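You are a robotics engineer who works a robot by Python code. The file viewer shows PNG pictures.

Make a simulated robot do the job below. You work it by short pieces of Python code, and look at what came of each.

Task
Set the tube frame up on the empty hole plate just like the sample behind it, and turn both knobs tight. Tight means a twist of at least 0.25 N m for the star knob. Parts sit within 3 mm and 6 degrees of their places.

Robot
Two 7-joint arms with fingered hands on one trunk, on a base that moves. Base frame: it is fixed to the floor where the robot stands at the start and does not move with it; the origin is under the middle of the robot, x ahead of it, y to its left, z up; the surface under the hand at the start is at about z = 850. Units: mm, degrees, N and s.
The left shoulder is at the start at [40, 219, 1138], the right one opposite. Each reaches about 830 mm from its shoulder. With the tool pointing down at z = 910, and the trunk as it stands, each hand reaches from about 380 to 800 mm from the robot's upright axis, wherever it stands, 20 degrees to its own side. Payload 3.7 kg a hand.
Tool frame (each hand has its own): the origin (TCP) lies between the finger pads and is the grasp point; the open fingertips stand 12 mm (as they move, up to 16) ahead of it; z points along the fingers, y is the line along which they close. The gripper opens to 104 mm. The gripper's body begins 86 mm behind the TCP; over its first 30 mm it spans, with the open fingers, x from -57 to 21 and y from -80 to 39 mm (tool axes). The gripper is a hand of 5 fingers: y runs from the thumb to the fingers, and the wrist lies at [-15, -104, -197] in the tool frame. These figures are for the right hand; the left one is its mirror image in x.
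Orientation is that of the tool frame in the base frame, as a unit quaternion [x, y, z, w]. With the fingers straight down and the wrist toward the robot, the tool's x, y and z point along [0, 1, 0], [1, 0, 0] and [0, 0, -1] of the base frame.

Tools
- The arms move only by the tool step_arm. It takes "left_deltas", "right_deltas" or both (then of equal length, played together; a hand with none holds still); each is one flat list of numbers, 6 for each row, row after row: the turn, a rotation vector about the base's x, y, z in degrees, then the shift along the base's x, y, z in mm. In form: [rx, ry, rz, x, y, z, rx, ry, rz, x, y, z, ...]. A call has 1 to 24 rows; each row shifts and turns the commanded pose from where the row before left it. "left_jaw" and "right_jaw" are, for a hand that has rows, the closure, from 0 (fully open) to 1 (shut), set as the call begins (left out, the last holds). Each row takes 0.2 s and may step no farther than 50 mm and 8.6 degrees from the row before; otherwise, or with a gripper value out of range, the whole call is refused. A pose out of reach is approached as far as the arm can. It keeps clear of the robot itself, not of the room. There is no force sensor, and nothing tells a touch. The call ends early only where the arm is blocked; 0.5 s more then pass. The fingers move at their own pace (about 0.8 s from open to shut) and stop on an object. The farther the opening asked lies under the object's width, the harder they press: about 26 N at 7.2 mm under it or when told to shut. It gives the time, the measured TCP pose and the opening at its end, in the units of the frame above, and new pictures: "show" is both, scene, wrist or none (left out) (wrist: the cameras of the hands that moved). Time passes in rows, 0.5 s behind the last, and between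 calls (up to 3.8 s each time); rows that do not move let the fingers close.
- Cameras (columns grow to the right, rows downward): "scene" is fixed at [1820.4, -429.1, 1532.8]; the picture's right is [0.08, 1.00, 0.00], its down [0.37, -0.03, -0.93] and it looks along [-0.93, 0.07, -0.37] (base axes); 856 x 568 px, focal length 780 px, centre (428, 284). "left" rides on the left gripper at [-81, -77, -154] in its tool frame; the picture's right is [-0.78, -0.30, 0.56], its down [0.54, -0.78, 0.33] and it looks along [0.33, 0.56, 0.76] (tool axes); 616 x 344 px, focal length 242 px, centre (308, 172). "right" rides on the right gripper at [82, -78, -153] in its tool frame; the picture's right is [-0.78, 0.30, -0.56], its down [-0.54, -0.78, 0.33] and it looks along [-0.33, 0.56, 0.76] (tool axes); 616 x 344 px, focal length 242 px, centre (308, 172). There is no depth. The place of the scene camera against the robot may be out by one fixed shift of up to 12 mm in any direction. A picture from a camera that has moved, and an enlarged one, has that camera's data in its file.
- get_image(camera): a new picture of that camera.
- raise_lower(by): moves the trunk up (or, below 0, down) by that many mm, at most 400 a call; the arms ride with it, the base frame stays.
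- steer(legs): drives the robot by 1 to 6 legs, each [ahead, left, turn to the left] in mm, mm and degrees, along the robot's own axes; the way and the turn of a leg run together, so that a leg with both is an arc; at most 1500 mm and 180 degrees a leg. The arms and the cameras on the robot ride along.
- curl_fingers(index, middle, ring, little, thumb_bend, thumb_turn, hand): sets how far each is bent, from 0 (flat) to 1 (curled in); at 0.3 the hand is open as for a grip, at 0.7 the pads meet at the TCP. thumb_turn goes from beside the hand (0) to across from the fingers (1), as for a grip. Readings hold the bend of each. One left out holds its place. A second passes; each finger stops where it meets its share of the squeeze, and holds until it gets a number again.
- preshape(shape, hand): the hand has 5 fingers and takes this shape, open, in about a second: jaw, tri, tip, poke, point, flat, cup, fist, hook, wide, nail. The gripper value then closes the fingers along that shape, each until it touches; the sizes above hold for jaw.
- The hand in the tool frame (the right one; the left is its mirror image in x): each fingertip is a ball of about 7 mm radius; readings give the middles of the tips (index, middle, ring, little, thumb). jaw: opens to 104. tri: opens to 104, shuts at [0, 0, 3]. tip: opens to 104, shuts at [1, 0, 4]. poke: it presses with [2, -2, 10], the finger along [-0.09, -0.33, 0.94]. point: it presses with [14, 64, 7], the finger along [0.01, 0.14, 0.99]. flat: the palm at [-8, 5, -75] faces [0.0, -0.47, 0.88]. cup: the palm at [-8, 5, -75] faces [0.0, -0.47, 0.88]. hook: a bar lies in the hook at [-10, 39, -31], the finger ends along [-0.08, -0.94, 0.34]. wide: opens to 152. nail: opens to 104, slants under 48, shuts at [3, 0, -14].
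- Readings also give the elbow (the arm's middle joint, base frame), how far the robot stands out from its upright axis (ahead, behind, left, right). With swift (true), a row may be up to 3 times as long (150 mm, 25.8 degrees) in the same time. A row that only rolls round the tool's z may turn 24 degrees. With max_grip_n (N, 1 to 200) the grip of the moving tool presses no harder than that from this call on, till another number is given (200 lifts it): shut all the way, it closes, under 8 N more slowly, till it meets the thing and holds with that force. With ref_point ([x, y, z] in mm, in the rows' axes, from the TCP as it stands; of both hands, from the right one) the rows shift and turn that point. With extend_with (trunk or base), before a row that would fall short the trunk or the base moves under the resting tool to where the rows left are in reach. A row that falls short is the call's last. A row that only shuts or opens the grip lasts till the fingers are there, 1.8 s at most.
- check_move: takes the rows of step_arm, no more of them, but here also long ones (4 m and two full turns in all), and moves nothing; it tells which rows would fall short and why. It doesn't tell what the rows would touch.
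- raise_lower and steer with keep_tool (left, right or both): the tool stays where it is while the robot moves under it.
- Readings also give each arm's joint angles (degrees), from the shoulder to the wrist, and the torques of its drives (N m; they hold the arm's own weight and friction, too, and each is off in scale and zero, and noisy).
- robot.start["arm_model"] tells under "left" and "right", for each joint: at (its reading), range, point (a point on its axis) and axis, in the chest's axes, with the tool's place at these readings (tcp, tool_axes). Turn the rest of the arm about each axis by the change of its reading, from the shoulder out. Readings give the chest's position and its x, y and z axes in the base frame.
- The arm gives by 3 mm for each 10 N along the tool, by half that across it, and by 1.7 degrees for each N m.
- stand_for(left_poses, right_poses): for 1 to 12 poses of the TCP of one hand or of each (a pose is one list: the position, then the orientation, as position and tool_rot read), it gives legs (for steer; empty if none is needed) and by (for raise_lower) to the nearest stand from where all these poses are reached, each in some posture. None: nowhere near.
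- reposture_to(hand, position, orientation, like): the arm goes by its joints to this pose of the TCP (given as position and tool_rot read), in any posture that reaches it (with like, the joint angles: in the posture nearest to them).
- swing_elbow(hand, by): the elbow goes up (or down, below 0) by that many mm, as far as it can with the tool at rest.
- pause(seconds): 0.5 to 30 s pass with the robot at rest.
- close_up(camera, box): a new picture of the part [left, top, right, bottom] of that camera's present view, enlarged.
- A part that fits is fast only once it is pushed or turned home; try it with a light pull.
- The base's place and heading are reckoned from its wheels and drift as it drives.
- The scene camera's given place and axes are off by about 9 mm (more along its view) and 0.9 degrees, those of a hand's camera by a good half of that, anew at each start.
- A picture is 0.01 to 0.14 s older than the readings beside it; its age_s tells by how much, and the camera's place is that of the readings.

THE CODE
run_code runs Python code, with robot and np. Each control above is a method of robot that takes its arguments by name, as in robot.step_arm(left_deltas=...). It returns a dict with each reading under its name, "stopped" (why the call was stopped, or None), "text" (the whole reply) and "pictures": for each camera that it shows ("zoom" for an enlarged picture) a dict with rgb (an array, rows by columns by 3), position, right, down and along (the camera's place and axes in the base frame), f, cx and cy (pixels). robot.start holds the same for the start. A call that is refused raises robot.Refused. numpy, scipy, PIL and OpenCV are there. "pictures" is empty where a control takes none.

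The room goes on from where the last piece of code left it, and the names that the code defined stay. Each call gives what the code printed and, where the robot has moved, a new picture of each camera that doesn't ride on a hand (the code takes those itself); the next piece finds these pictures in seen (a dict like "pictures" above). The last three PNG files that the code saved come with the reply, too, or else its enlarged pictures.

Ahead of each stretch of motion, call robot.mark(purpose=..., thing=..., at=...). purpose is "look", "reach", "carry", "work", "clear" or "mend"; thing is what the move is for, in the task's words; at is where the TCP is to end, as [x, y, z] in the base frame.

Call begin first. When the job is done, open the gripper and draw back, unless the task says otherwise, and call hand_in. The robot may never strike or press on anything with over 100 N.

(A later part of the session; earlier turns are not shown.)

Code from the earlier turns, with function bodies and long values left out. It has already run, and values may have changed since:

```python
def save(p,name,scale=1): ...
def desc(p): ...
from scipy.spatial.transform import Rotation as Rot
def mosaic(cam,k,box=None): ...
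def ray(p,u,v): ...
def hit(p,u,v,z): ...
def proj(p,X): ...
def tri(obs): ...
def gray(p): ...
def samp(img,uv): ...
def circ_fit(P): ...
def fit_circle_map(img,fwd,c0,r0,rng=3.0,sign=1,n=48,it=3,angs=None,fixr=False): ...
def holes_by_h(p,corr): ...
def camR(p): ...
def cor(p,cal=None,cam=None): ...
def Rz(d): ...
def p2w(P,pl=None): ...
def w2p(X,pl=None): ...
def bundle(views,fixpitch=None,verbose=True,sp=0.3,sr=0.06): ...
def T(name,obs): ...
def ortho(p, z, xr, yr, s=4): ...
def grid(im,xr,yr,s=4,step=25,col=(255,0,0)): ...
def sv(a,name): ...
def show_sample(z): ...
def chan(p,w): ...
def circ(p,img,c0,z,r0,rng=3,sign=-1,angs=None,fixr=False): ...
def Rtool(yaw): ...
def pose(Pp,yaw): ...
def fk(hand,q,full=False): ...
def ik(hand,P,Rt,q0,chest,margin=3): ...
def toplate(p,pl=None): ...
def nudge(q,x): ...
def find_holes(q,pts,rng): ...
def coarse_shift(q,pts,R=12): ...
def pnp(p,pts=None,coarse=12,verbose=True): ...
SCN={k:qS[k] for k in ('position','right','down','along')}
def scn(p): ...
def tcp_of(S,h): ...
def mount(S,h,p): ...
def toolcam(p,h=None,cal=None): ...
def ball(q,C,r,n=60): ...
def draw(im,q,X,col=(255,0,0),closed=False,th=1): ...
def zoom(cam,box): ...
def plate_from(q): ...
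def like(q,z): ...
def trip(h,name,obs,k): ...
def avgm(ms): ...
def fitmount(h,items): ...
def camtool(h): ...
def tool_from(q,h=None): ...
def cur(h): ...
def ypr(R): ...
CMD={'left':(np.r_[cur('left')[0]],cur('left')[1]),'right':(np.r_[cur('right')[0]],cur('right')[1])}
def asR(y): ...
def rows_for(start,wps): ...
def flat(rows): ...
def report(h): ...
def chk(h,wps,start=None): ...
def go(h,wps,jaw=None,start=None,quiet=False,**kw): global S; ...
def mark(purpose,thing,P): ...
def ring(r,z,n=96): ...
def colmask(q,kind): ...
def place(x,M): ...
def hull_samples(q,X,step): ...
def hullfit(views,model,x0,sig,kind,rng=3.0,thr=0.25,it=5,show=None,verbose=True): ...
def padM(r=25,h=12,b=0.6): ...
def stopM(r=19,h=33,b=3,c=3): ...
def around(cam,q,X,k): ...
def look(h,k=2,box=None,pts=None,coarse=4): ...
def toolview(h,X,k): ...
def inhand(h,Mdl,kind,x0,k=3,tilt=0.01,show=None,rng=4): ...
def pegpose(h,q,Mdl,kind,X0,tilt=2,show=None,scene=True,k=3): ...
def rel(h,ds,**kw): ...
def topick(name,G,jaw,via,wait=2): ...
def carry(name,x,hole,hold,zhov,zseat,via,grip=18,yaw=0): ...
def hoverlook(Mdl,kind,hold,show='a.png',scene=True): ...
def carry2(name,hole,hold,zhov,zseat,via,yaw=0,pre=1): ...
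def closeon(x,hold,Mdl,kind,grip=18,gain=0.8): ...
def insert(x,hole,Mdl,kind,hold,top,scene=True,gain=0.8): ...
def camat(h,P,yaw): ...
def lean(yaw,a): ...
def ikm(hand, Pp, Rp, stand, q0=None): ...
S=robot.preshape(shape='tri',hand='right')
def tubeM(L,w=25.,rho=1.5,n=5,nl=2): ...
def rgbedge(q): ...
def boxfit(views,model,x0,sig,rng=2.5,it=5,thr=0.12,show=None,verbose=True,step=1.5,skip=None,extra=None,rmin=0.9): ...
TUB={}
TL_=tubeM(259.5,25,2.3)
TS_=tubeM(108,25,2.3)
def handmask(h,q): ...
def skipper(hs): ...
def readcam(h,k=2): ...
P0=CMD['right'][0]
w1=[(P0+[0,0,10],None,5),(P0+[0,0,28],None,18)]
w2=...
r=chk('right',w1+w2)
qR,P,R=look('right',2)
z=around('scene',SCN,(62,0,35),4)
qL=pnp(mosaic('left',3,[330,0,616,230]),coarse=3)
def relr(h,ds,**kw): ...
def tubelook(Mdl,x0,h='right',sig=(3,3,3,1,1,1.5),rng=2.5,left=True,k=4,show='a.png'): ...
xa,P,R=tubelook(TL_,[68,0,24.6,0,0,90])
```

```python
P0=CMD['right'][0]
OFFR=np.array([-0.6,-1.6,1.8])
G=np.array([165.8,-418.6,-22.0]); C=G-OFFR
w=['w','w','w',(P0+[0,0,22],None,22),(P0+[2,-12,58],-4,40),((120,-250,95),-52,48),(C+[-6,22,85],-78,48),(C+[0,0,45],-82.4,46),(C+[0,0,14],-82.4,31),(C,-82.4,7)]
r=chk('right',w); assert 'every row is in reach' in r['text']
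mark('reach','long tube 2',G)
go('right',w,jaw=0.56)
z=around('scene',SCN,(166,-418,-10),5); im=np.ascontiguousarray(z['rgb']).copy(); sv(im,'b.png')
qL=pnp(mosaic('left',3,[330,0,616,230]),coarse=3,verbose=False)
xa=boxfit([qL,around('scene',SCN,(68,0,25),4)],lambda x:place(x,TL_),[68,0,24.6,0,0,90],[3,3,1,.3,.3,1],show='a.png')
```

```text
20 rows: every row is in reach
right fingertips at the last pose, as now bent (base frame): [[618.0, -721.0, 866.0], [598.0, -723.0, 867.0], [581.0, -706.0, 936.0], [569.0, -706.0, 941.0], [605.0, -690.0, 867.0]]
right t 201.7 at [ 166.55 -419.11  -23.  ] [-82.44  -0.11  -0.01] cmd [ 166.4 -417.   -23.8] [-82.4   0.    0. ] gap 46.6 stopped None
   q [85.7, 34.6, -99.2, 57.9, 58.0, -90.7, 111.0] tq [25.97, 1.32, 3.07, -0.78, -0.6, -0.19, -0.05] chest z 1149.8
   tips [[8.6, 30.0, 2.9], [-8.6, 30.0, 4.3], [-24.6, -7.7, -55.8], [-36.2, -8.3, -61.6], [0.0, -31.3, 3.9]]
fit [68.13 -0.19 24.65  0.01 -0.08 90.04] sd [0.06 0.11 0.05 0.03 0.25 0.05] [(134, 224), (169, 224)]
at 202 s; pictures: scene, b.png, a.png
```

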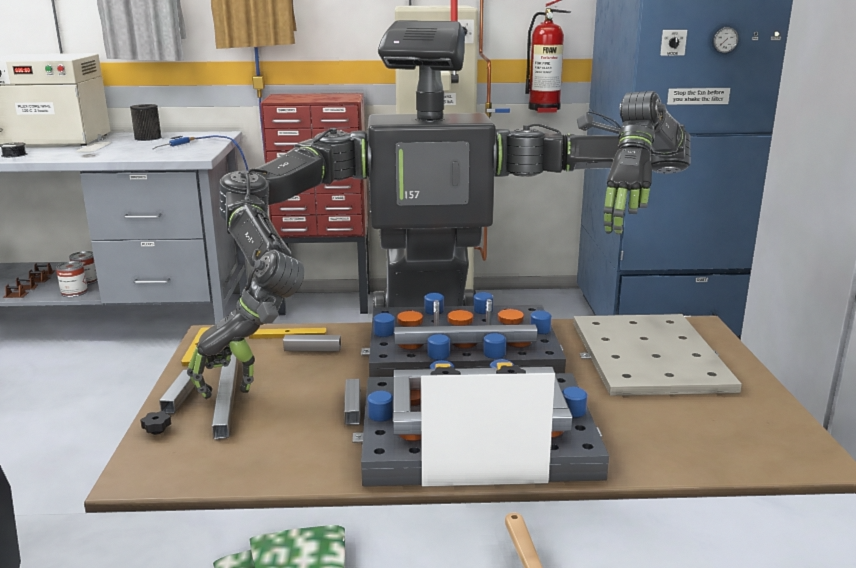

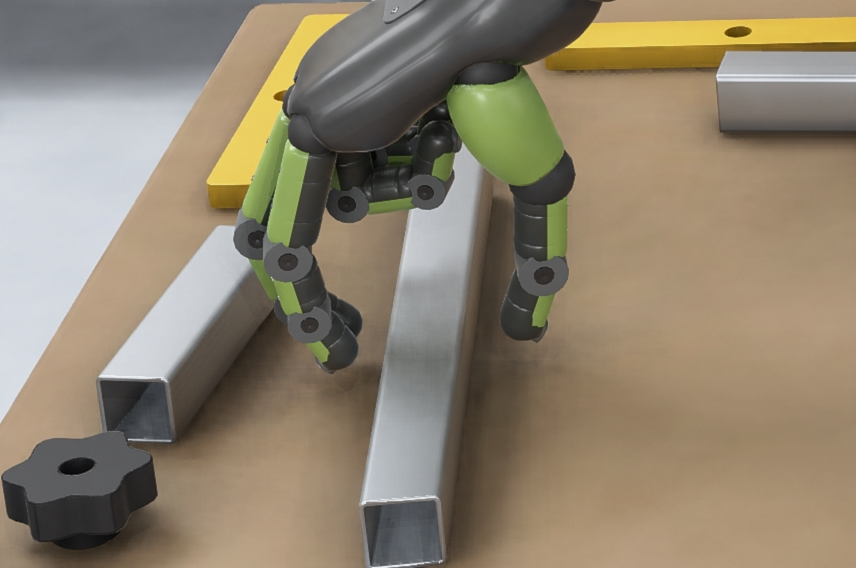

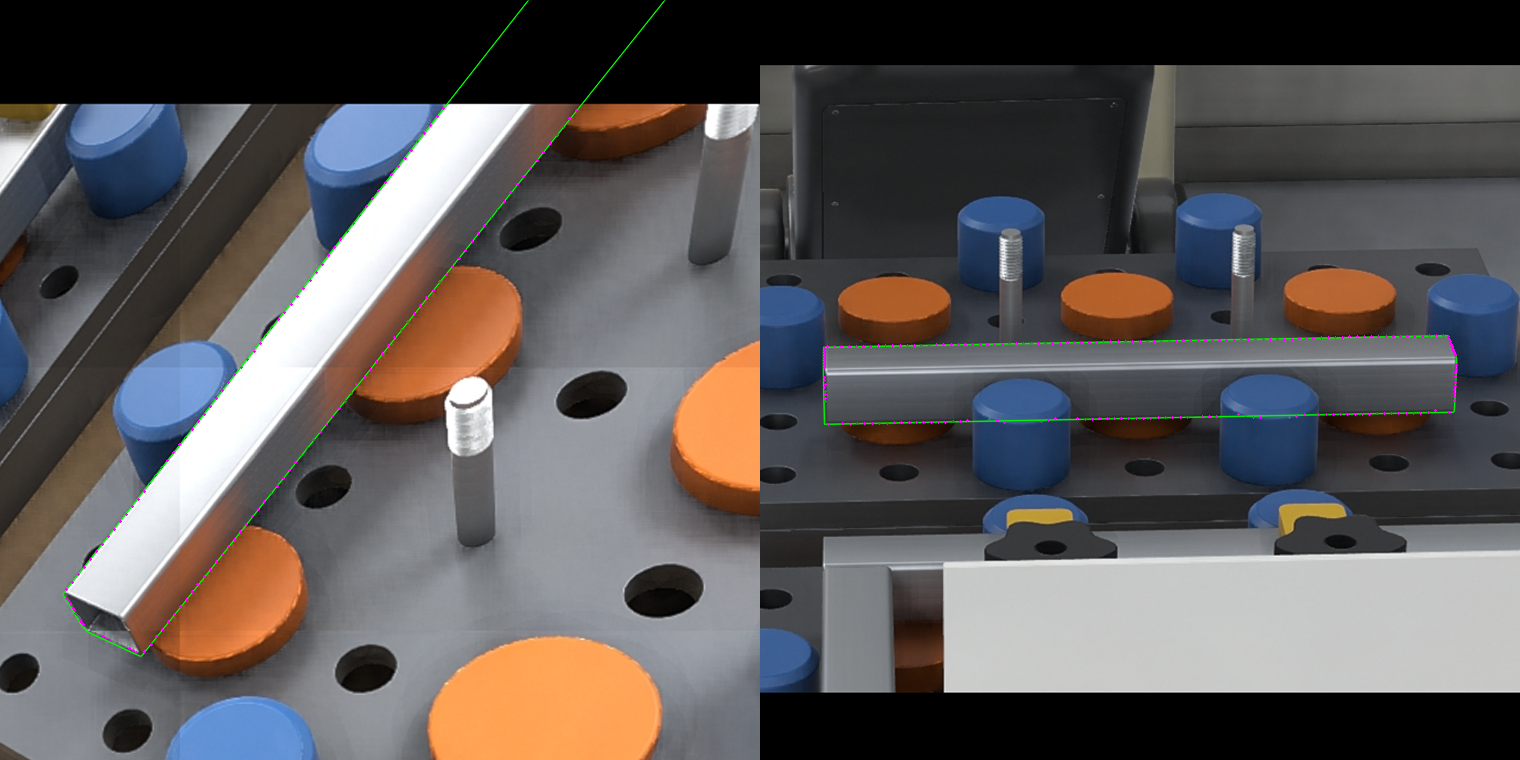

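```python
go('right',['w','w'],jaw=1)
assert 12<S['right_finger_gap']<26
P0=CMD['right'][0]
w=[(P0+[0,0,10],None,5),(P0+[0,0,28],None,18),(P0+[-6,8,70],-80,44),((125,-345,102),-64,45),((-48,-55,108),-4,46),((-61,-6,92),0,28),((-62,1,56),0,20),((-62,1,42),0,8)]
r=chk('right',w); assert 'every row is in reach' in r['text']
mark('carry','long tube 2',(-68,0,31.5))
go('right',w)
P,R=cur('right')
xb,P,R=tubelook(TL_,[*(P+[1.3,-0.5,-7]),0,0,90],rng=4)
```

```text
right t 203.6 at [ 166.82 -417.6   -23.9 ] [-82.32   0.     0.  ] cmd [ 166.4 -417.   -23.8] [-82.4   0.    0. ] gap 19.4 stopped None
   q [85.7, 34.6, -99.2, 57.9, 58.0, -90.7, 111.0] tq [26.06, 2.04, 3.05, -0.84, -0.76, -0.17, -0.01] chest z 1149.7
   tips [[8.1, 15.0, 4.3], [-9.3, 16.0, 3.0], [-25.4, -7.3, -58.7], [-35.6, -8.0, -64.7], [0.1, -17.8, 2.0]]
21 rows: every row is in reach
right fingertips at the last pose, as now bent (base frame): [[404.0, -275.0, 933.0], [405.0, -293.0, 934.0], [381.0, -309.0, 995.0], [380.0, -320.0, 1001.0], [371.0, -283.0, 934.0]]
right t 208.2 at [-63.65   1.05  44.2 ] [-0.13 -0.16  0.16] cmd [-62.   1.  42.] [0. 0. 0.] gap 17.1 stopped None
   q [94.5, 11.2, -96.4, 118.9, 56.3, -95.7, 109.6] tq [21.26, 1.29, 4.63, -0.86, -0.86, -0.17, -0.01] chest z 1149.9
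   tips [[8.1, 15.0, 4.3], [-9.7, 15.0, 3.2], [-24.3, -3.9, -64.7], [-37.0, -5.7, -70.6], [-0.8, -18.7, 3.2]]
pnp right 9 holes; corr [ 1.14 -1.24 -1.23 -0.1   0.09  0.05] sd [0.15 0.17 0.11 0.04 0.04 0.01] rms 0.43
tool by holes [-61.8    0.68  45.08] [ 0.01 -0.04  0.1 ]
fit [-63.07  -2.33  38.43  -0.7   -0.07  91.77] sd [0.05 0.08 0.05 0.04 0.26 0.04] [(114, 224), (169, 224), (124, 224)]
at 208 s; pictures: scene, a.png
```

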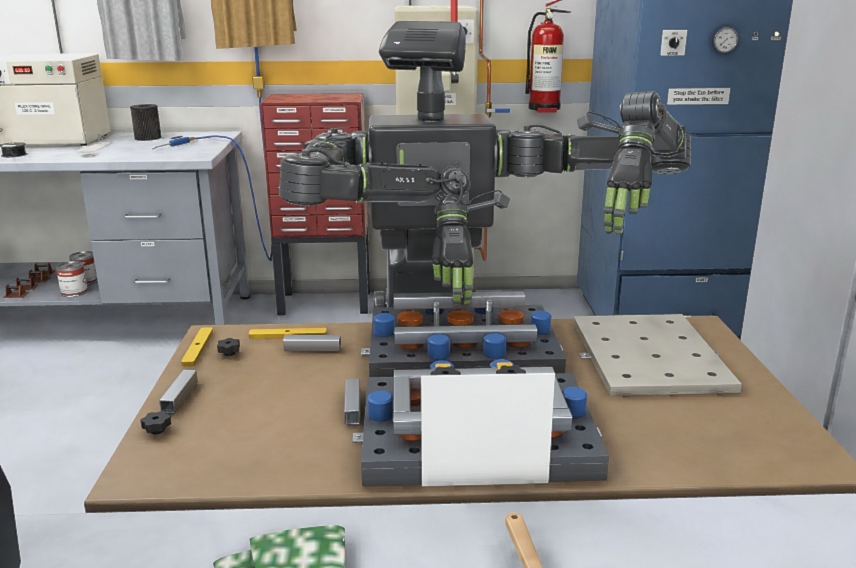

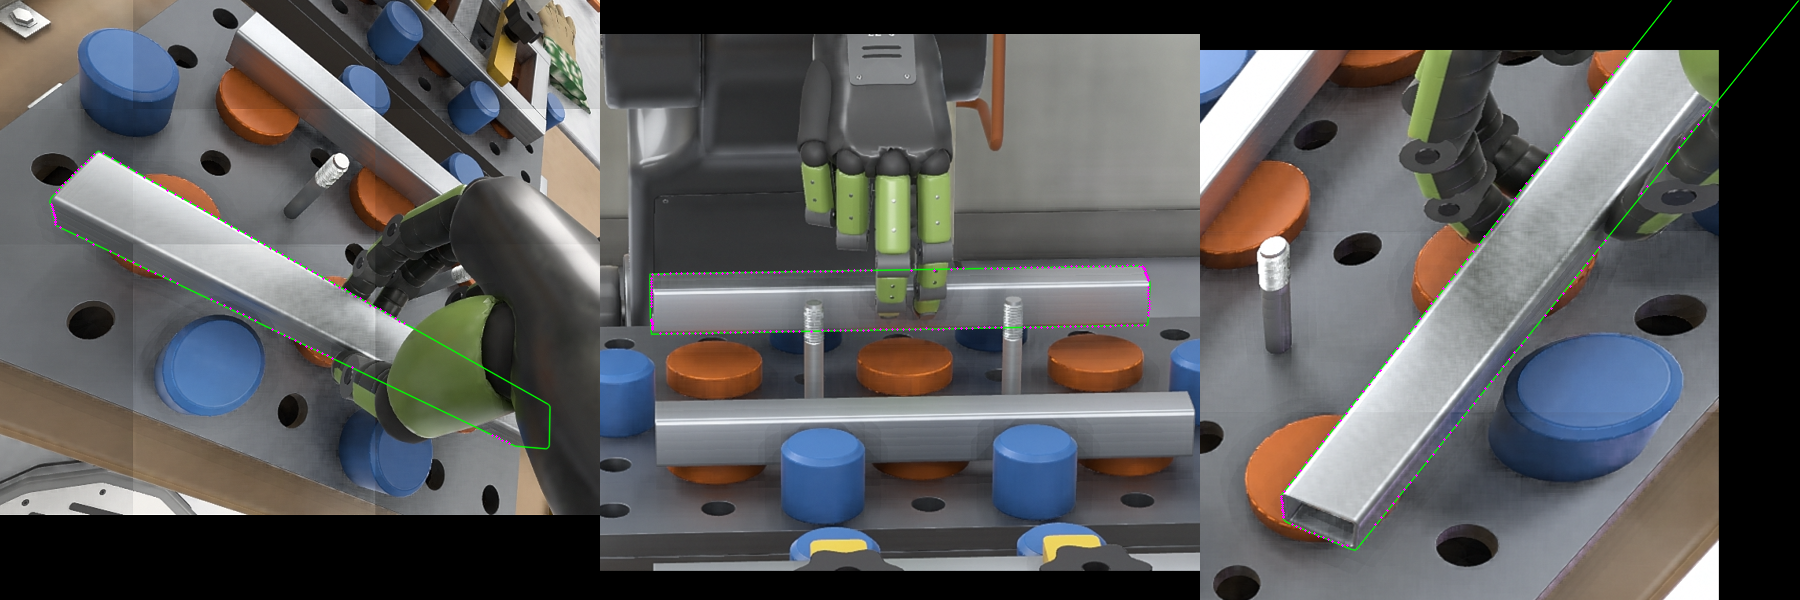

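```python
def adj(h,steps,**kw):
    """steps: (shift, rotation vector in degrees, max step), each counted from the present command"""
    P0,Rr=CMD[h]
    return go(h,[s if isinstance(s,str) else (P0+np.array(s[0],float),Rot.from_rotvec(np.radians(s[1])).as_matrix()@Rr,s[2]) for s in steps],**kw)
rv=(0.7,0,-1.75)
adj('right',[((-2.5,2.1,-8),rv,5),((-5.3,2.2,-11.7),rv,3),((-5.3,2.2,-13.9),rv,2)])
xb,P,R=tubelook(TL_,[-68,0,24.7,0,0,90])
```

```text
right t 209.8 at [-68.61   3.22  30.4 ] [-1.75  0.65  0.16] cmd [-67.3   3.2  28.1] [-1.75  0.7  -0.01] gap 17.8 stopped None
   q [92.2, 10.1, -98.6, 118.8, 53.5, -95.9, 113.3] tq [19.69, 1.11, 4.13, -0.54, -0.5, -0.21, -0.02] chest z 1155.6
   tips [[6.1, 14.5, 3.6], [-6.6, 15.0, 3.6], [-24.3, -3.9, -64.7], [-37.0, -5.7, -70.6], [-1.5, -18.6, 1.9]]
pnp right 7 holes; corr [ 2.59 -1.89 -0.32 -0.   -0.02  0.14] sd [0.13 0.15 0.11 0.04 0.04 0.01] rms 0.34
tool by holes [-66.23   3.58  31.12] [-1.79  0.69 -0.06]
fit [-67.57   0.39  24.64  -0.01  -0.28  89.63] sd [0.05 0.08 0.05 0.04 0.27 0.04] [(113, 224), (145, 224), (110, 224)]
at 210 s; pictures: scene, a.png
```

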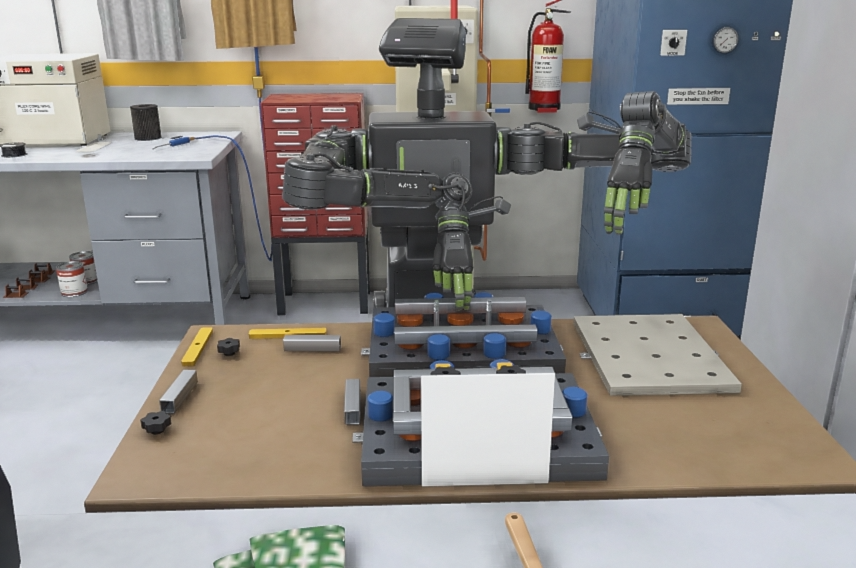

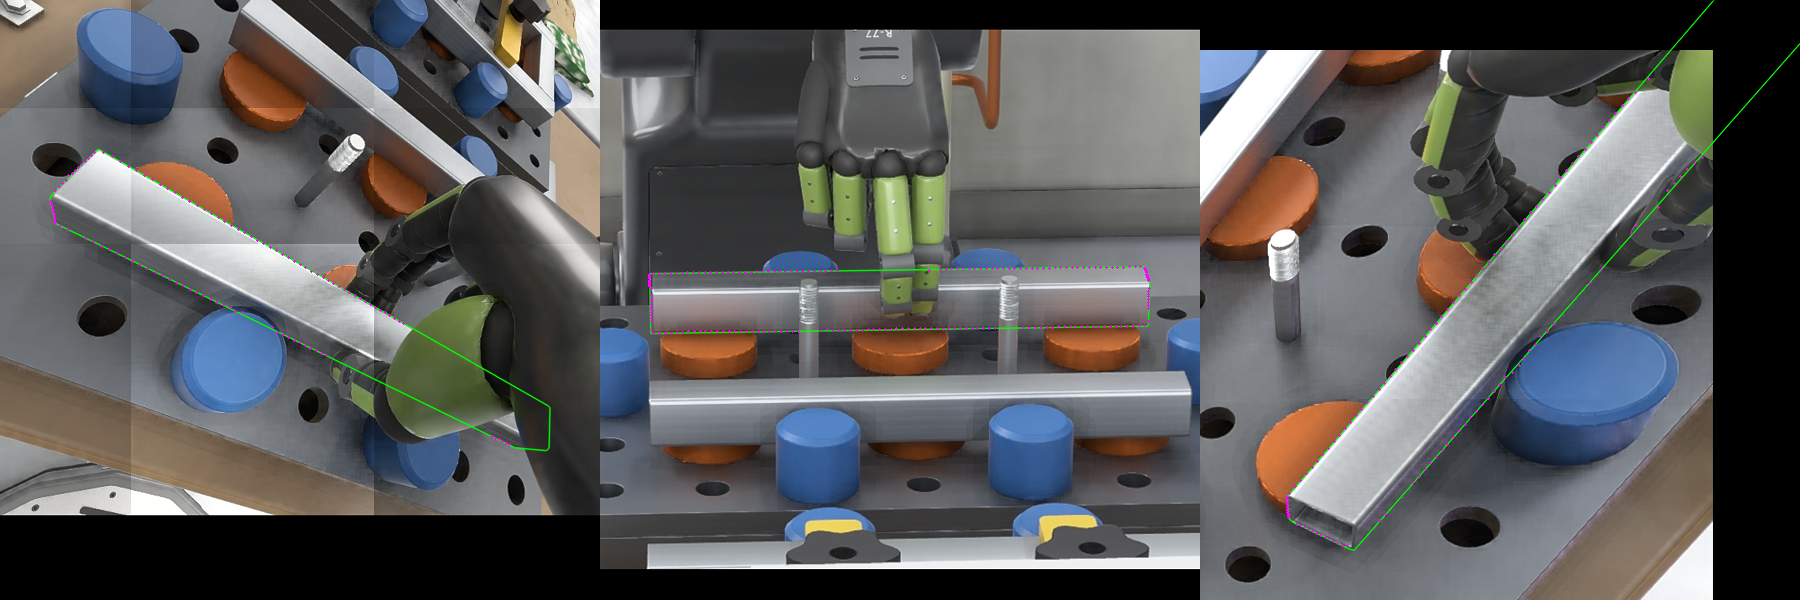

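```python
mark('work','long tube 2',(-68,3,31))
adj('right',[((-1.3,-0.2,0.3),(0,0,0.4),1)])
xb,P,R=tubelook(TL_,[-68,0,24.7,0,0,90])
```

```text
right t 210.4 at [-68.91   3.21  30.3 ] [-1.26  0.57 -0.08] cmd [-68.6   3.   28.4] [-1.35  0.7  -0.01] gap 17.8 stopped None
   q [92.2, 10.1, -98.6, 119.0, 53.4, -95.8, 113.0] tq [19.63, 1.37, 4.0, 0.72, -0.26, 0.03, -0.09] chest z 1155.6
   tips [[6.1, 14.5, 3.6], [-6.6, 15.0, 3.6], [-24.3, -3.9, -64.7], [-37.0, -5.7, -70.6], [-1.5, -18.6, 1.9]]
pnp right 7 holes; corr [ 1.43 -0.03 -1.03  0.07 -0.13 -0.05] sd [0.13 0.15 0.11 0.04 0.04 0.01] rms 0.35
tool by holes [-66.57   3.59  31.04] [-1.31  0.62 -0.08]
fit [-67.78   0.41  24.61  -0.02  -0.48  89.73] sd [0.05 0.08 0.05 0.04 0.27 0.04] [(115, 224), (143, 224), (114, 224)]
at 210 s; pictures: scene, a.png
```

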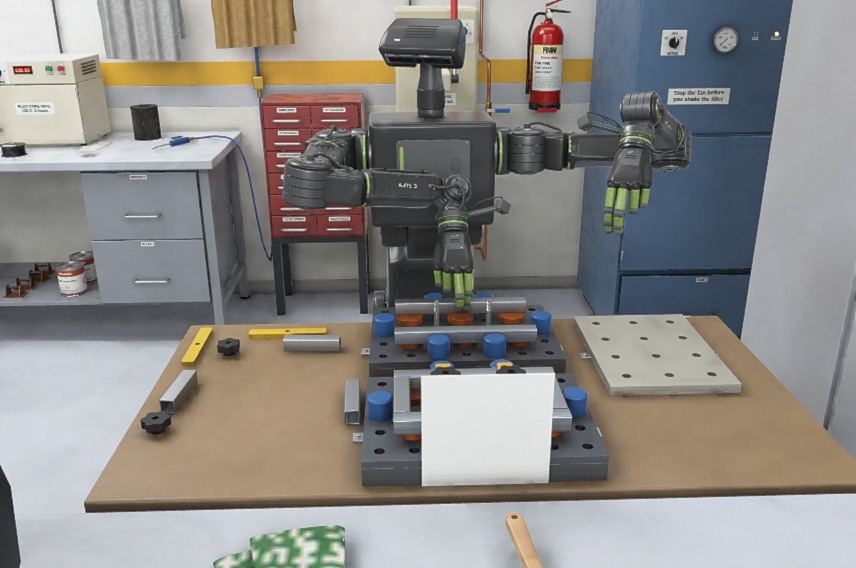

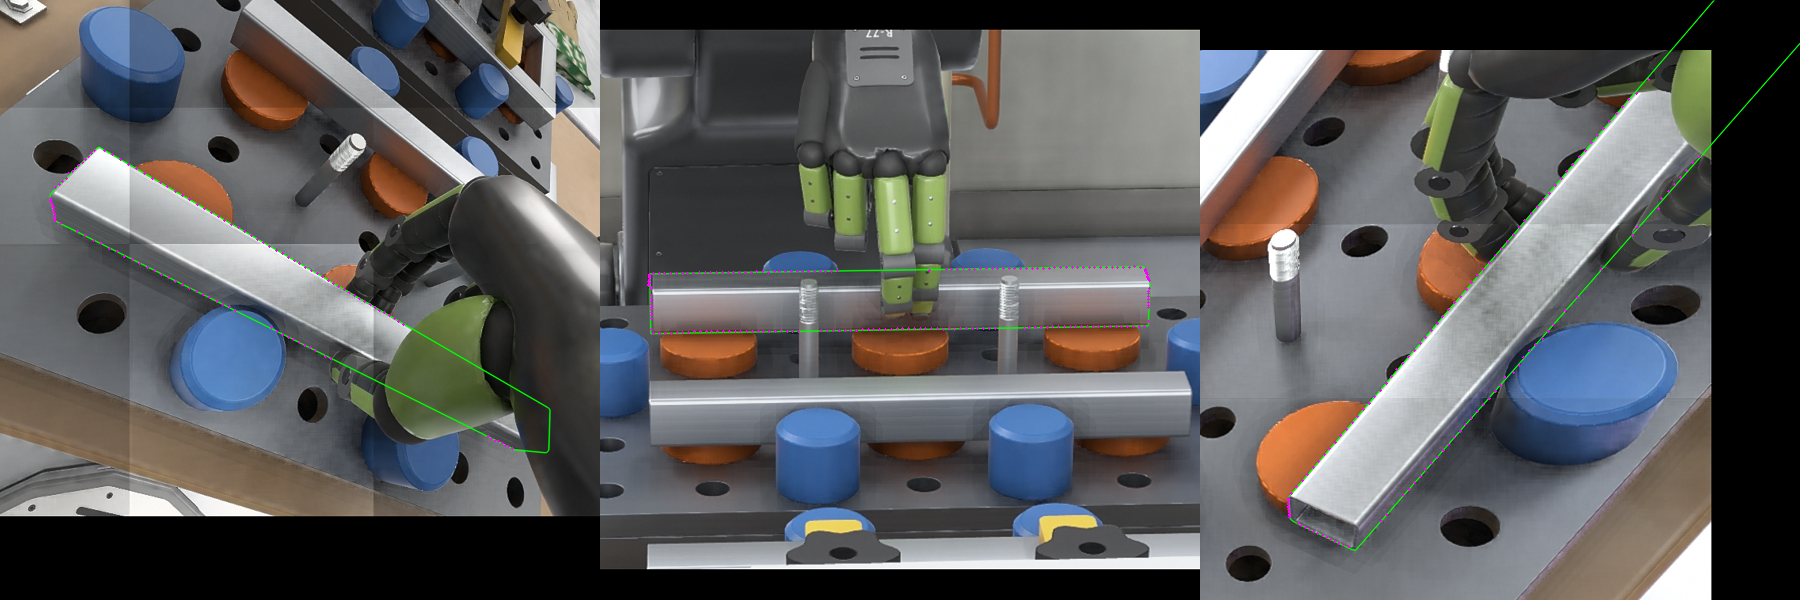

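```python
P0=CMD['right'][0]
OFFR=np.array([0.3,-1.3,1.0])
c=TUB['s2']; u=Rz(c[5])[:,0]; G=np.r_[(c[:3]-32*u)[:2],-22.3]; C=G-OFFR; yw=c[5]-90
w=['w','w','w',(P0+[0,0,22],None,22),(P0+[-2,-10,62],-5,42),((40,-300,100),-62,48),(C+[-14,30,90],yw+5,48),(C+[0,0,45],yw,48),(C+[0,0,14],yw,31),(C,yw,7)]
r=chk('right',w); assert 'every row is in reach' in r['text']
mark('reach','short tube 1',G)
go('right',w,jaw=0.56)
z=around('scene',SCN,(140,-498,-10),6); save(z,'b.png')
qL=pnp(mosaic('left',3,[330,0,616,230]),coarse=3,verbose=False)
xb=boxfit([qL,around('scene',SCN,(-68,0,25),4)],lambda x:place(x,TL_),[-68,0,24.6,0,0,90],[3,3,1,.3,.3,1],show='a.png')
```

```text
21 rows: every row is in reach
right fingertips at the last pose, as now bent (base frame): [[570.0, -801.0, 867.0], [557.0, -799.0, 867.0], [542.0, -778.0, 936.0], [530.0, -775.0, 942.0], [568.0, -766.0, 869.0]]
right t 215.8 at [ 126.38 -497.38  -24.  ] [-96.19   0.     0.  ] cmd [ 128.39 -495.37  -23.3 ] [-96.39   0.     0.  ] gap 45.7 stopped None
   q [90.8, 41.5, -111.3, 58.3, 68.1, -89.3, 118.5] tq [24.43, 0.62, 2.83, -2.08, -0.61, -0.21, -0.09] chest z 1154.9
   tips [[8.5, 29.0, 4.0], [-8.2, 30.4, 3.3], [-25.1, -7.8, -54.8], [-35.8, -7.6, -62.1], [0.6, -30.4, 2.4]]
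fit [-67.74   0.58  24.63  -0.04  -0.17  89.76] sd [0.06 0.1  0.05 0.04 0.21 0.04] [(140, 224), (165, 224)]
at 216 s; pictures: scene, b.png, a.png
```

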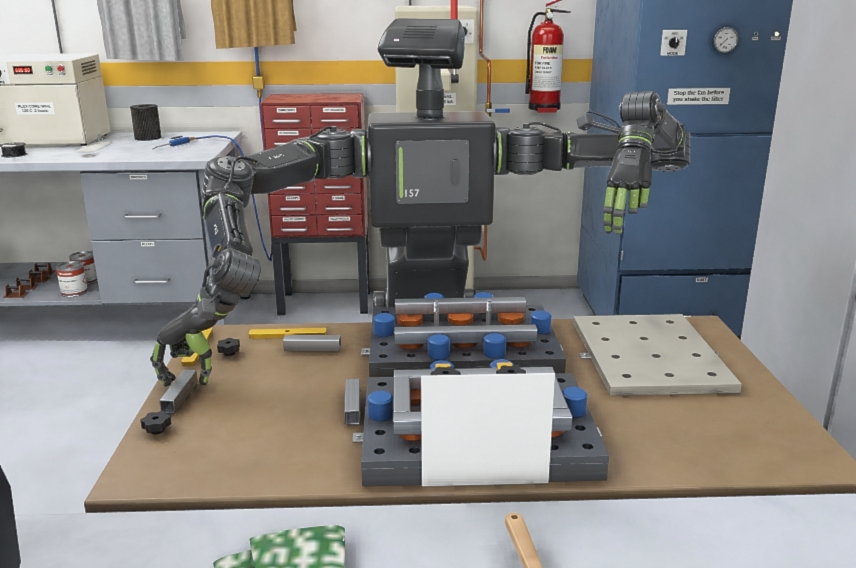

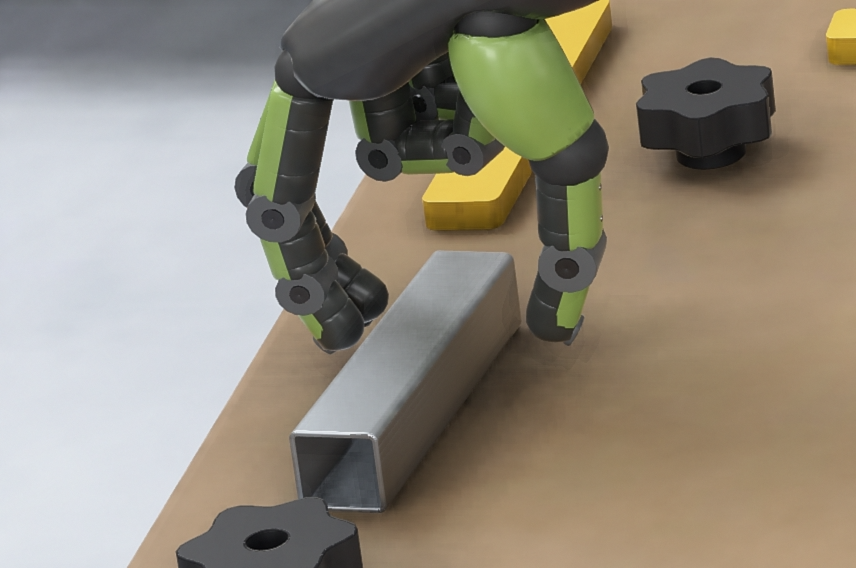

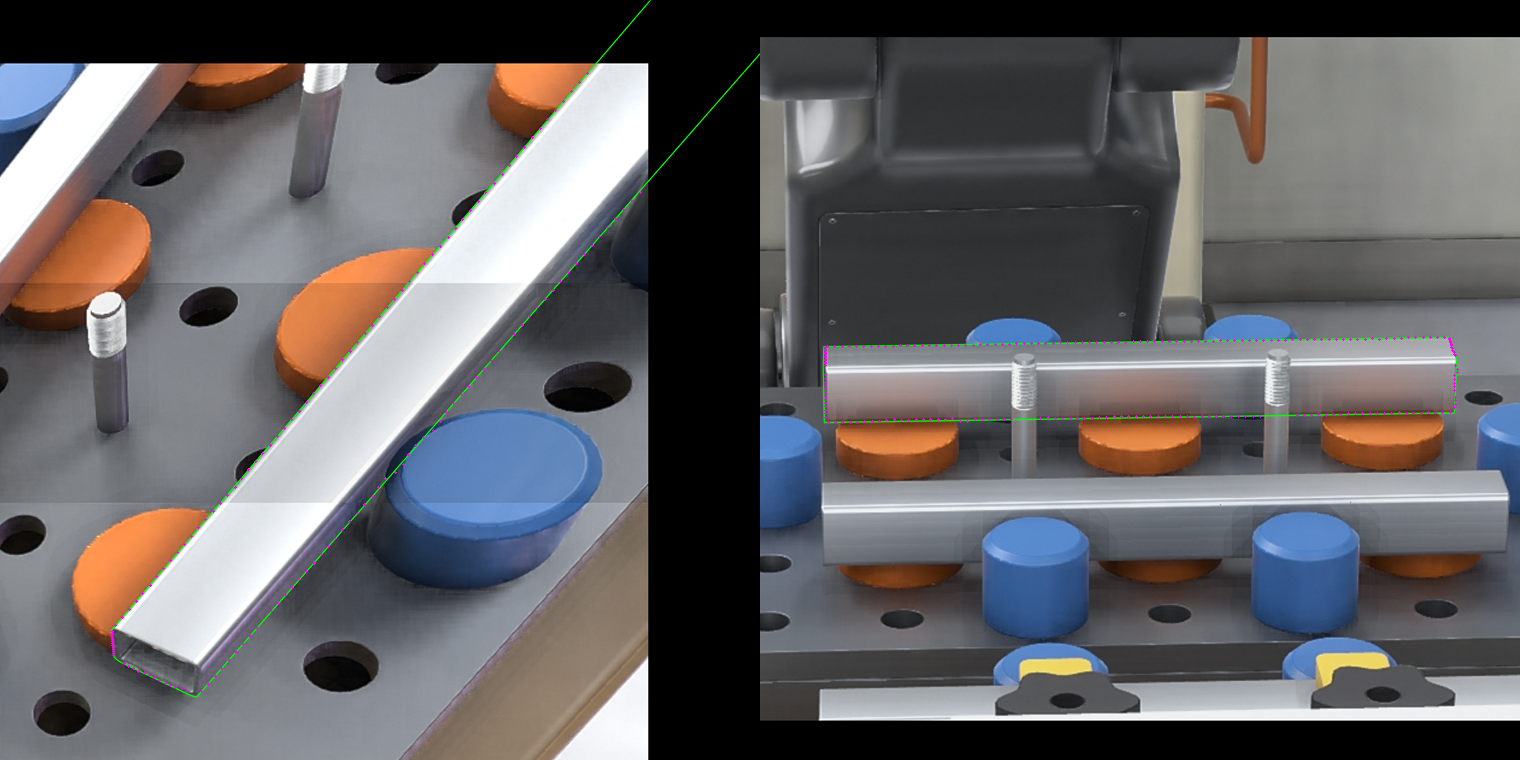

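```python
go('right',['w','w'],jaw=1)
assert 12<S['right_finger_gap']<26
P0=CMD['right'][0]
mark('carry','short tube 1',(33,0,31))
go('right',[(P0+[0,0,10],None,5),(P0+[0,0,32],None,22)])
qR=readcam('right'); P,R=tool_from(qR); print(P,ypr(R))
x0=TUB['s2'][:6]+[0,0,31,0,0,0]
xs=boxfit([qR,around('scene',SCN,x0[:3],6)],lambda x:place(x,TS_),x0,[3,3,4,1,4,2],rng=4.5,it=7,show='a.png',skip=skipper(['right']))
```

```text
right t 217.9 at [ 127.62 -495.35  -23.  ] [-96.08  -0.23   0.01] cmd [ 128.39 -495.37  -23.3 ] [-96.39   0.     0.  ] gap 16.5 stopped None
   q [90.8, 41.5, -111.3, 58.5, 68.0, -89.3, 118.6] tq [24.28, 1.73, 3.06, -2.24, -0.66, -0.27, -0.04] chest z 1154.9
   tips [[6.9, 14.4, 4.7], [-8.5, 15.4, 4.5], [-25.0, -6.8, -61.6], [-36.0, -7.5, -67.7], [0.2, -19.0, 3.0]]
right t 219.1 at [ 126.13 -495.79    9.1 ] [-96.08  -0.11   0.12] cmd [ 128.39 -495.37    8.7 ] [-96.39   0.     0.  ] gap 15.1 stopped None
   q [94.1, 42.9, -110.1, 60.6, 67.9, -92.9, 117.0] tq [25.04, 1.25, 3.06, -1.71, -0.78, -0.32, 0.06] chest z 1154.9
   tips [[9.8, 13.8, 4.0], [-6.1, 15.5, 4.8], [-25.2, -5.0, -66.1], [-36.4, -5.0, -72.4], [0.2, -19.0, 3.0]]
[ 126.21 -497.77   10.53] [-96.17  -0.01   0.09]
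fit [ 158.57 -497.92    2.47    0.24    0.94   -3.17] sd [0.11 0.1  0.14 0.58 0.16 0.13] [(54, 124), (100, 124)]
at 219 s; pictures: scene, a.png
```

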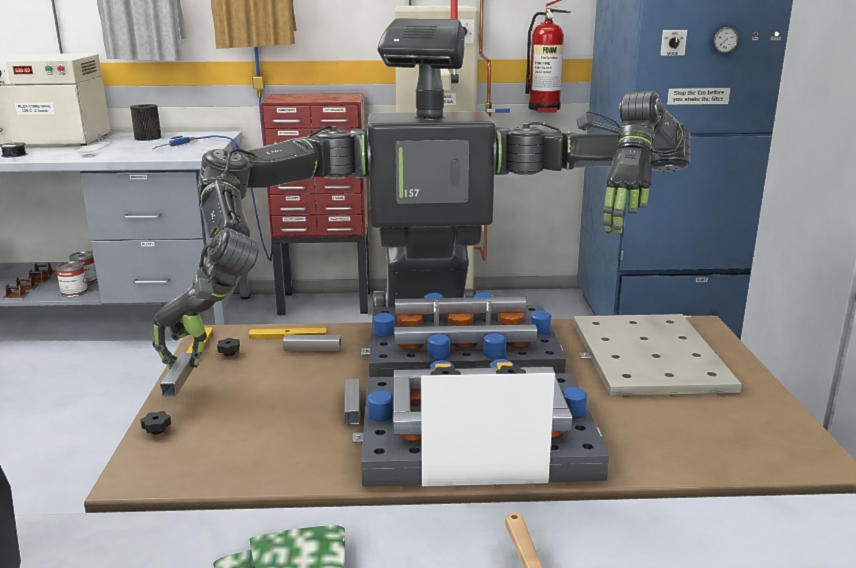

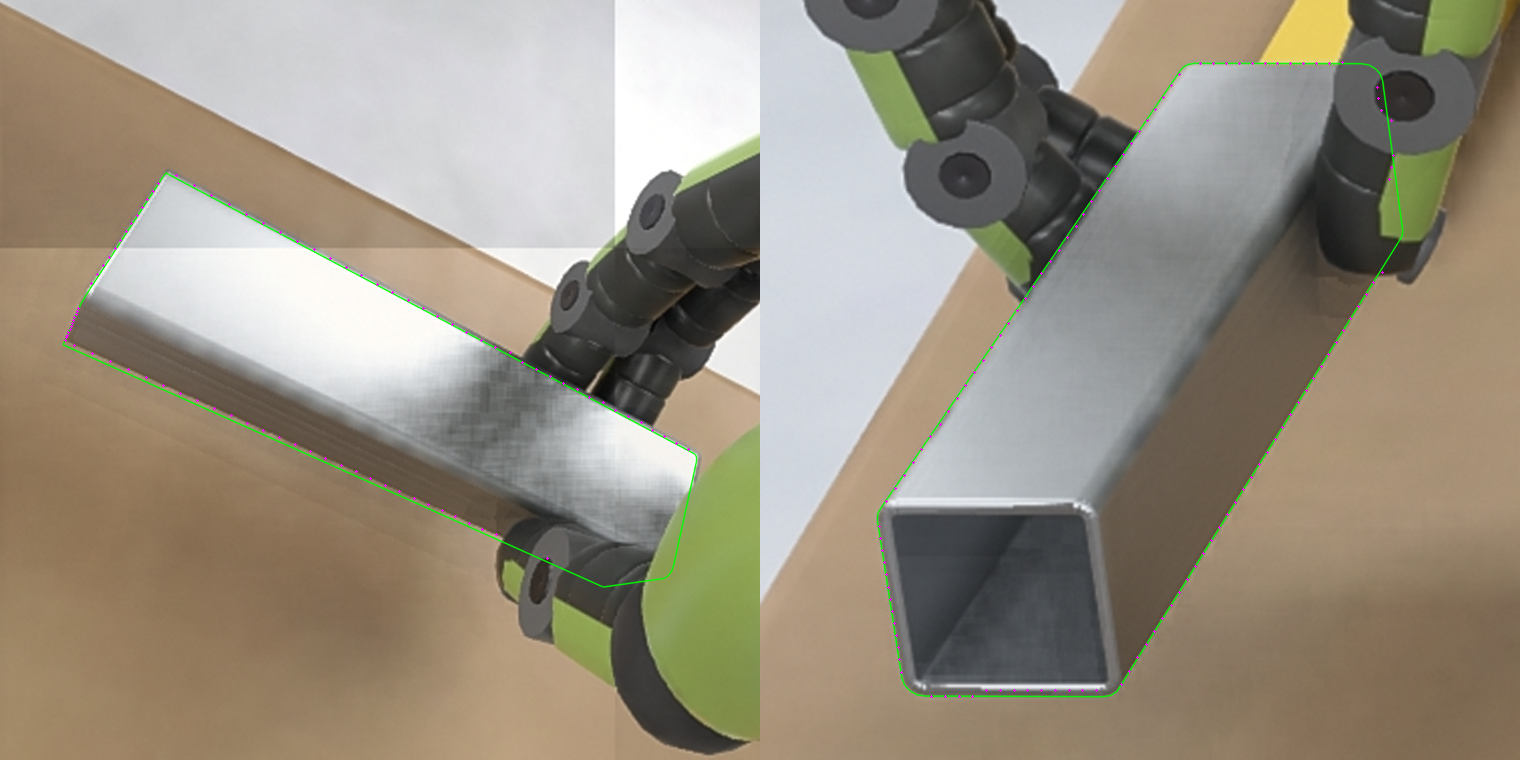

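```python
def Rx_(x): return Rot.from_rotvec(np.radians([x[3],x[4],0])).as_matrix()@Rz(x[5])
def toolfor(x,P,R,target):
    """tool pose that brings the held part from pose x to pose target"""
    dR=Rx_(target)@Rx_(x).T
    return np.array(target[:3])+dR@(P-x[:3]),dR@R
Ph,Rh=toolfor(xs,P,R,[0.2,0,55,0,0,180]); print(Ph,ypr(Rh))
OFFH=np.array([0.3,0,1.0]); Ch=Ph-OFFH; yh=ypr(Rh)[0]
P0=CMD['right'][0]
w=[(P0+[-6,10,50],-80,45,8.5),((105,-430,100),-55,45,8.5),((42,-70,108),55,45,8.5),(Ch+[1,-8,34],Rz(-7)@Rh,45,8.5),(Ch+[0,0,14],Rh,25,8.5)]
r=chk('right',w); assert 'every row is in reach' in r['text']
rows,_=rows_for(CMD['right'],w+[(Ch,Rh,15)]); print(len(rows))
```

```text
[32.65  1.61 62.53] [87.    0.21  0.86]
22 rows: every row is in reach
right fingertips at the last pose, as now bent (base frame): [[475.0, -271.0, 966.0], [491.0, -271.0, 966.0], [509.0, -293.0, 1035.0], [521.0, -295.0, 1040.0], [482.0, -305.0, 967.0]]
23
at 219 s; pictures: scene
```

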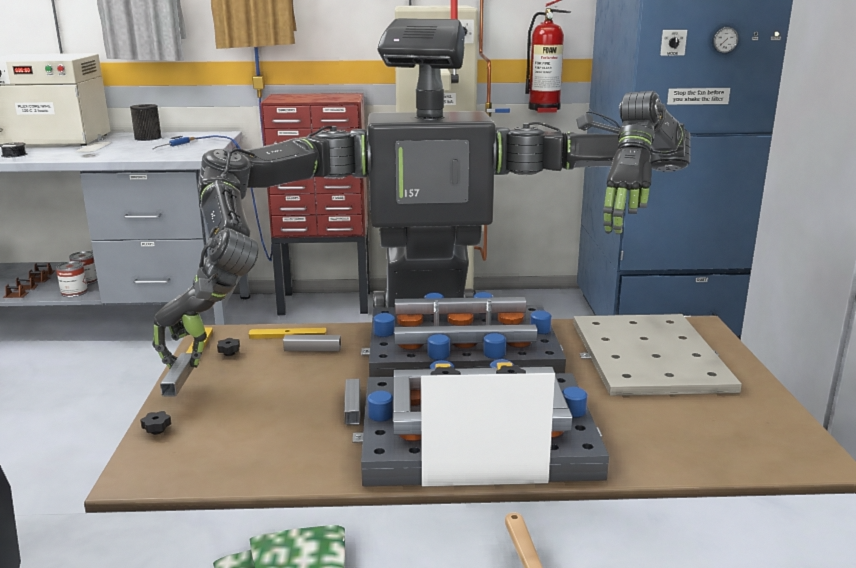

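```python
go('right',w+[(Ch,Rh,8)])
P,R=cur('right')
x0=np.r_[np.array([0.2,0,55])+(P-Ph)+[1.5,0,0],0,0,180]
xs,P,R=tubelook(TS_,x0,rng=4,k=6,sig=(3,3,3,1,2,2))
```

```text
right t 224.2 at [31.41  0.02 63.6 ] [86.9   0.35  0.68] cmd [32.35  1.61 61.53] [87.    0.21  0.86] gap 14.8 stopped None
   q [90.3, 23.0, -91.0, 85.1, 107.7, -55.4, -28.3] tq [24.37, 0.88, 4.81, -0.64, 0.34, 0.72, 0.01] chest z 1156.5
   tips [[10.0, 15.1, 3.7], [-8.1, 15.1, 4.5], [-25.1, -2.9, -64.6], [-36.4, -5.0, -72.4], [2.0, -18.9, 2.9]]
pnp right 8 holes; corr [ 3.9  -1.25 -1.23 -0.03 -0.07  0.03] sd [0.19 0.2  0.16 0.05 0.04 0.02] rms 0.65
tool by holes [33.51  0.91 63.75] [86.93  0.35  0.78]
fit [  0.74   1.73  56.38  -0.07  -1.65 175.94] sd [0.09 0.05 0.08 0.34 0.13 0.08] [(66, 122), (87, 122), (87, 122)]
at 224 s; pictures: scene, a.png
```

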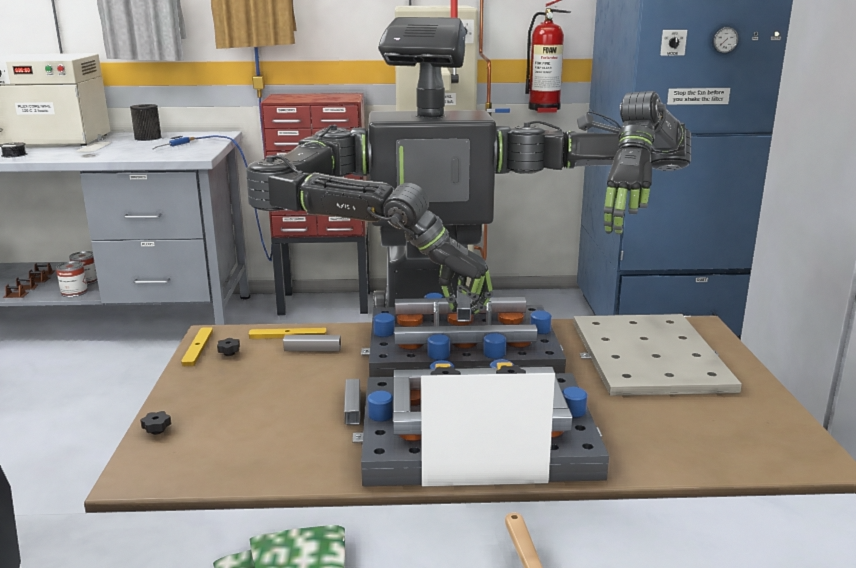

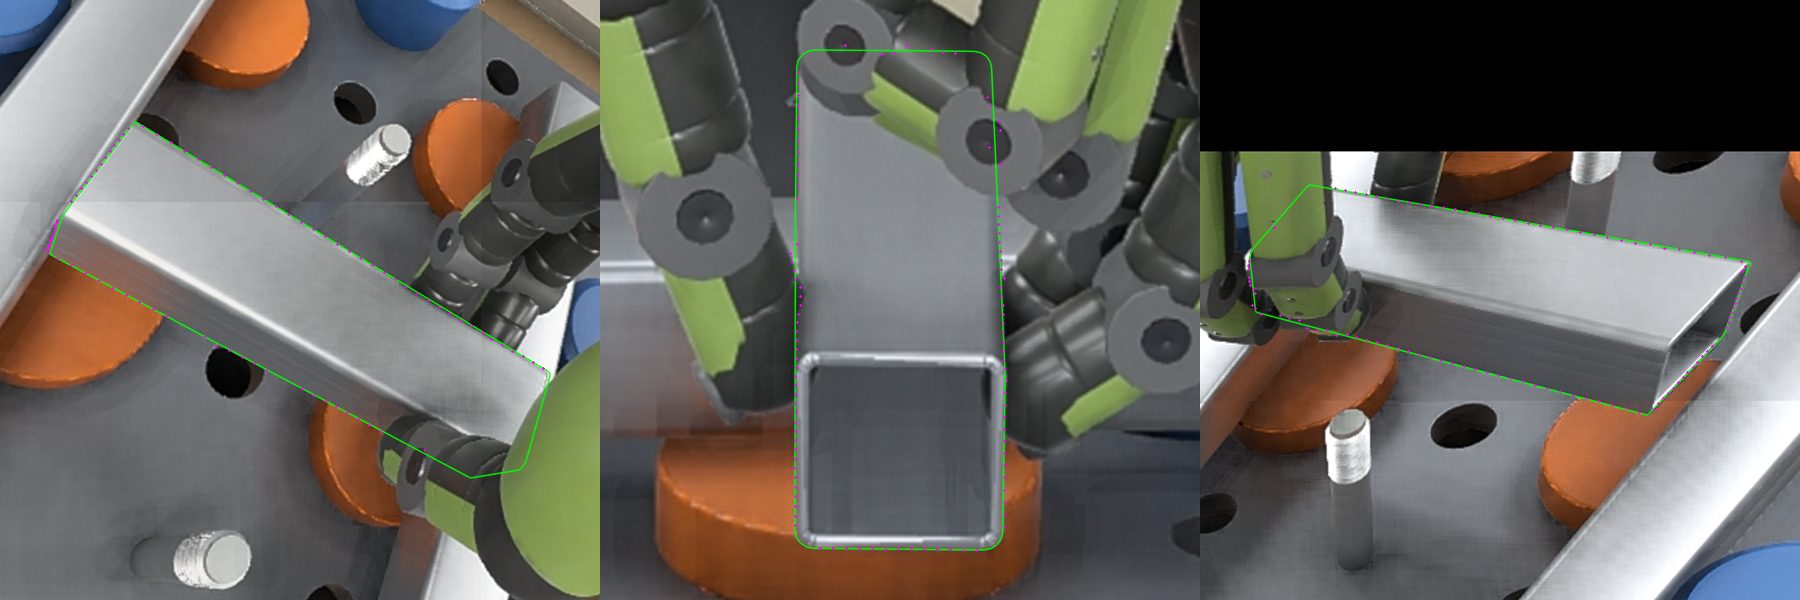

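```python
def servo(h,x,P,R,target,steps,gain=1.0,**kw):
    """move the held part from x to target; steps: list of (height above target, max step)"""
    Pn,Rn=toolfor(x,P,R,target); d=Pn-P; rv=np.degrees(Rot.from_matrix(Rn@R.T).as_rotvec())
    print('correct',d,rv)
    return adj(h,[(d+[0,0,dz],rv,st) for dz,st in steps],**kw)
servo('right',xs,P,R,[0.2,0,51,0,0,180],[(2.5,4),(0,3)])
xs,P,R=tubelook(TS_,[0.2,0,51,0,0,180],rng=3,k=6,sig=(3,3,3,1,2,2))
```

```text
correct [-0.36  0.6  -6.33] [0.01 1.65 4.06]
right t 225.0 at [31.84  2.83 57.1 ] [91.26  0.05  2.75] cmd [31.98  2.21 55.2 ] [91.06  0.1   2.53] gap 14.8 stopped None
   q [88.3, 21.1, -89.3, 80.5, 111.3, -59.4, -35.6] tq [25.79, 0.93, 4.9, -0.05, 0.48, 0.65, 0.06] chest z 1156.6
   tips [[10.0, 15.1, 3.7], [-8.1, 15.1, 4.5], [-25.1, -2.9, -64.6], [-36.4, -5.0, -72.4], [2.0, -18.9, 2.9]]
pnp right 8 holes; corr [ 4.04 -0.81 -0.19 -0.05 -0.02 -0.  ] sd [0.19 0.2  0.15 0.05 0.04 0.02] rms 1.04
tool by holes [33.81  2.24 56.83] [91.36  0.16  2.69]
fit [  0.69   0.46  50.74  -0.21   0.34 180.32] sd [0.09 0.05 0.09 0.41 0.14 0.08] [(68, 124), (66, 124), (89, 124)]
at 225 s; pictures: scene, a.png
```

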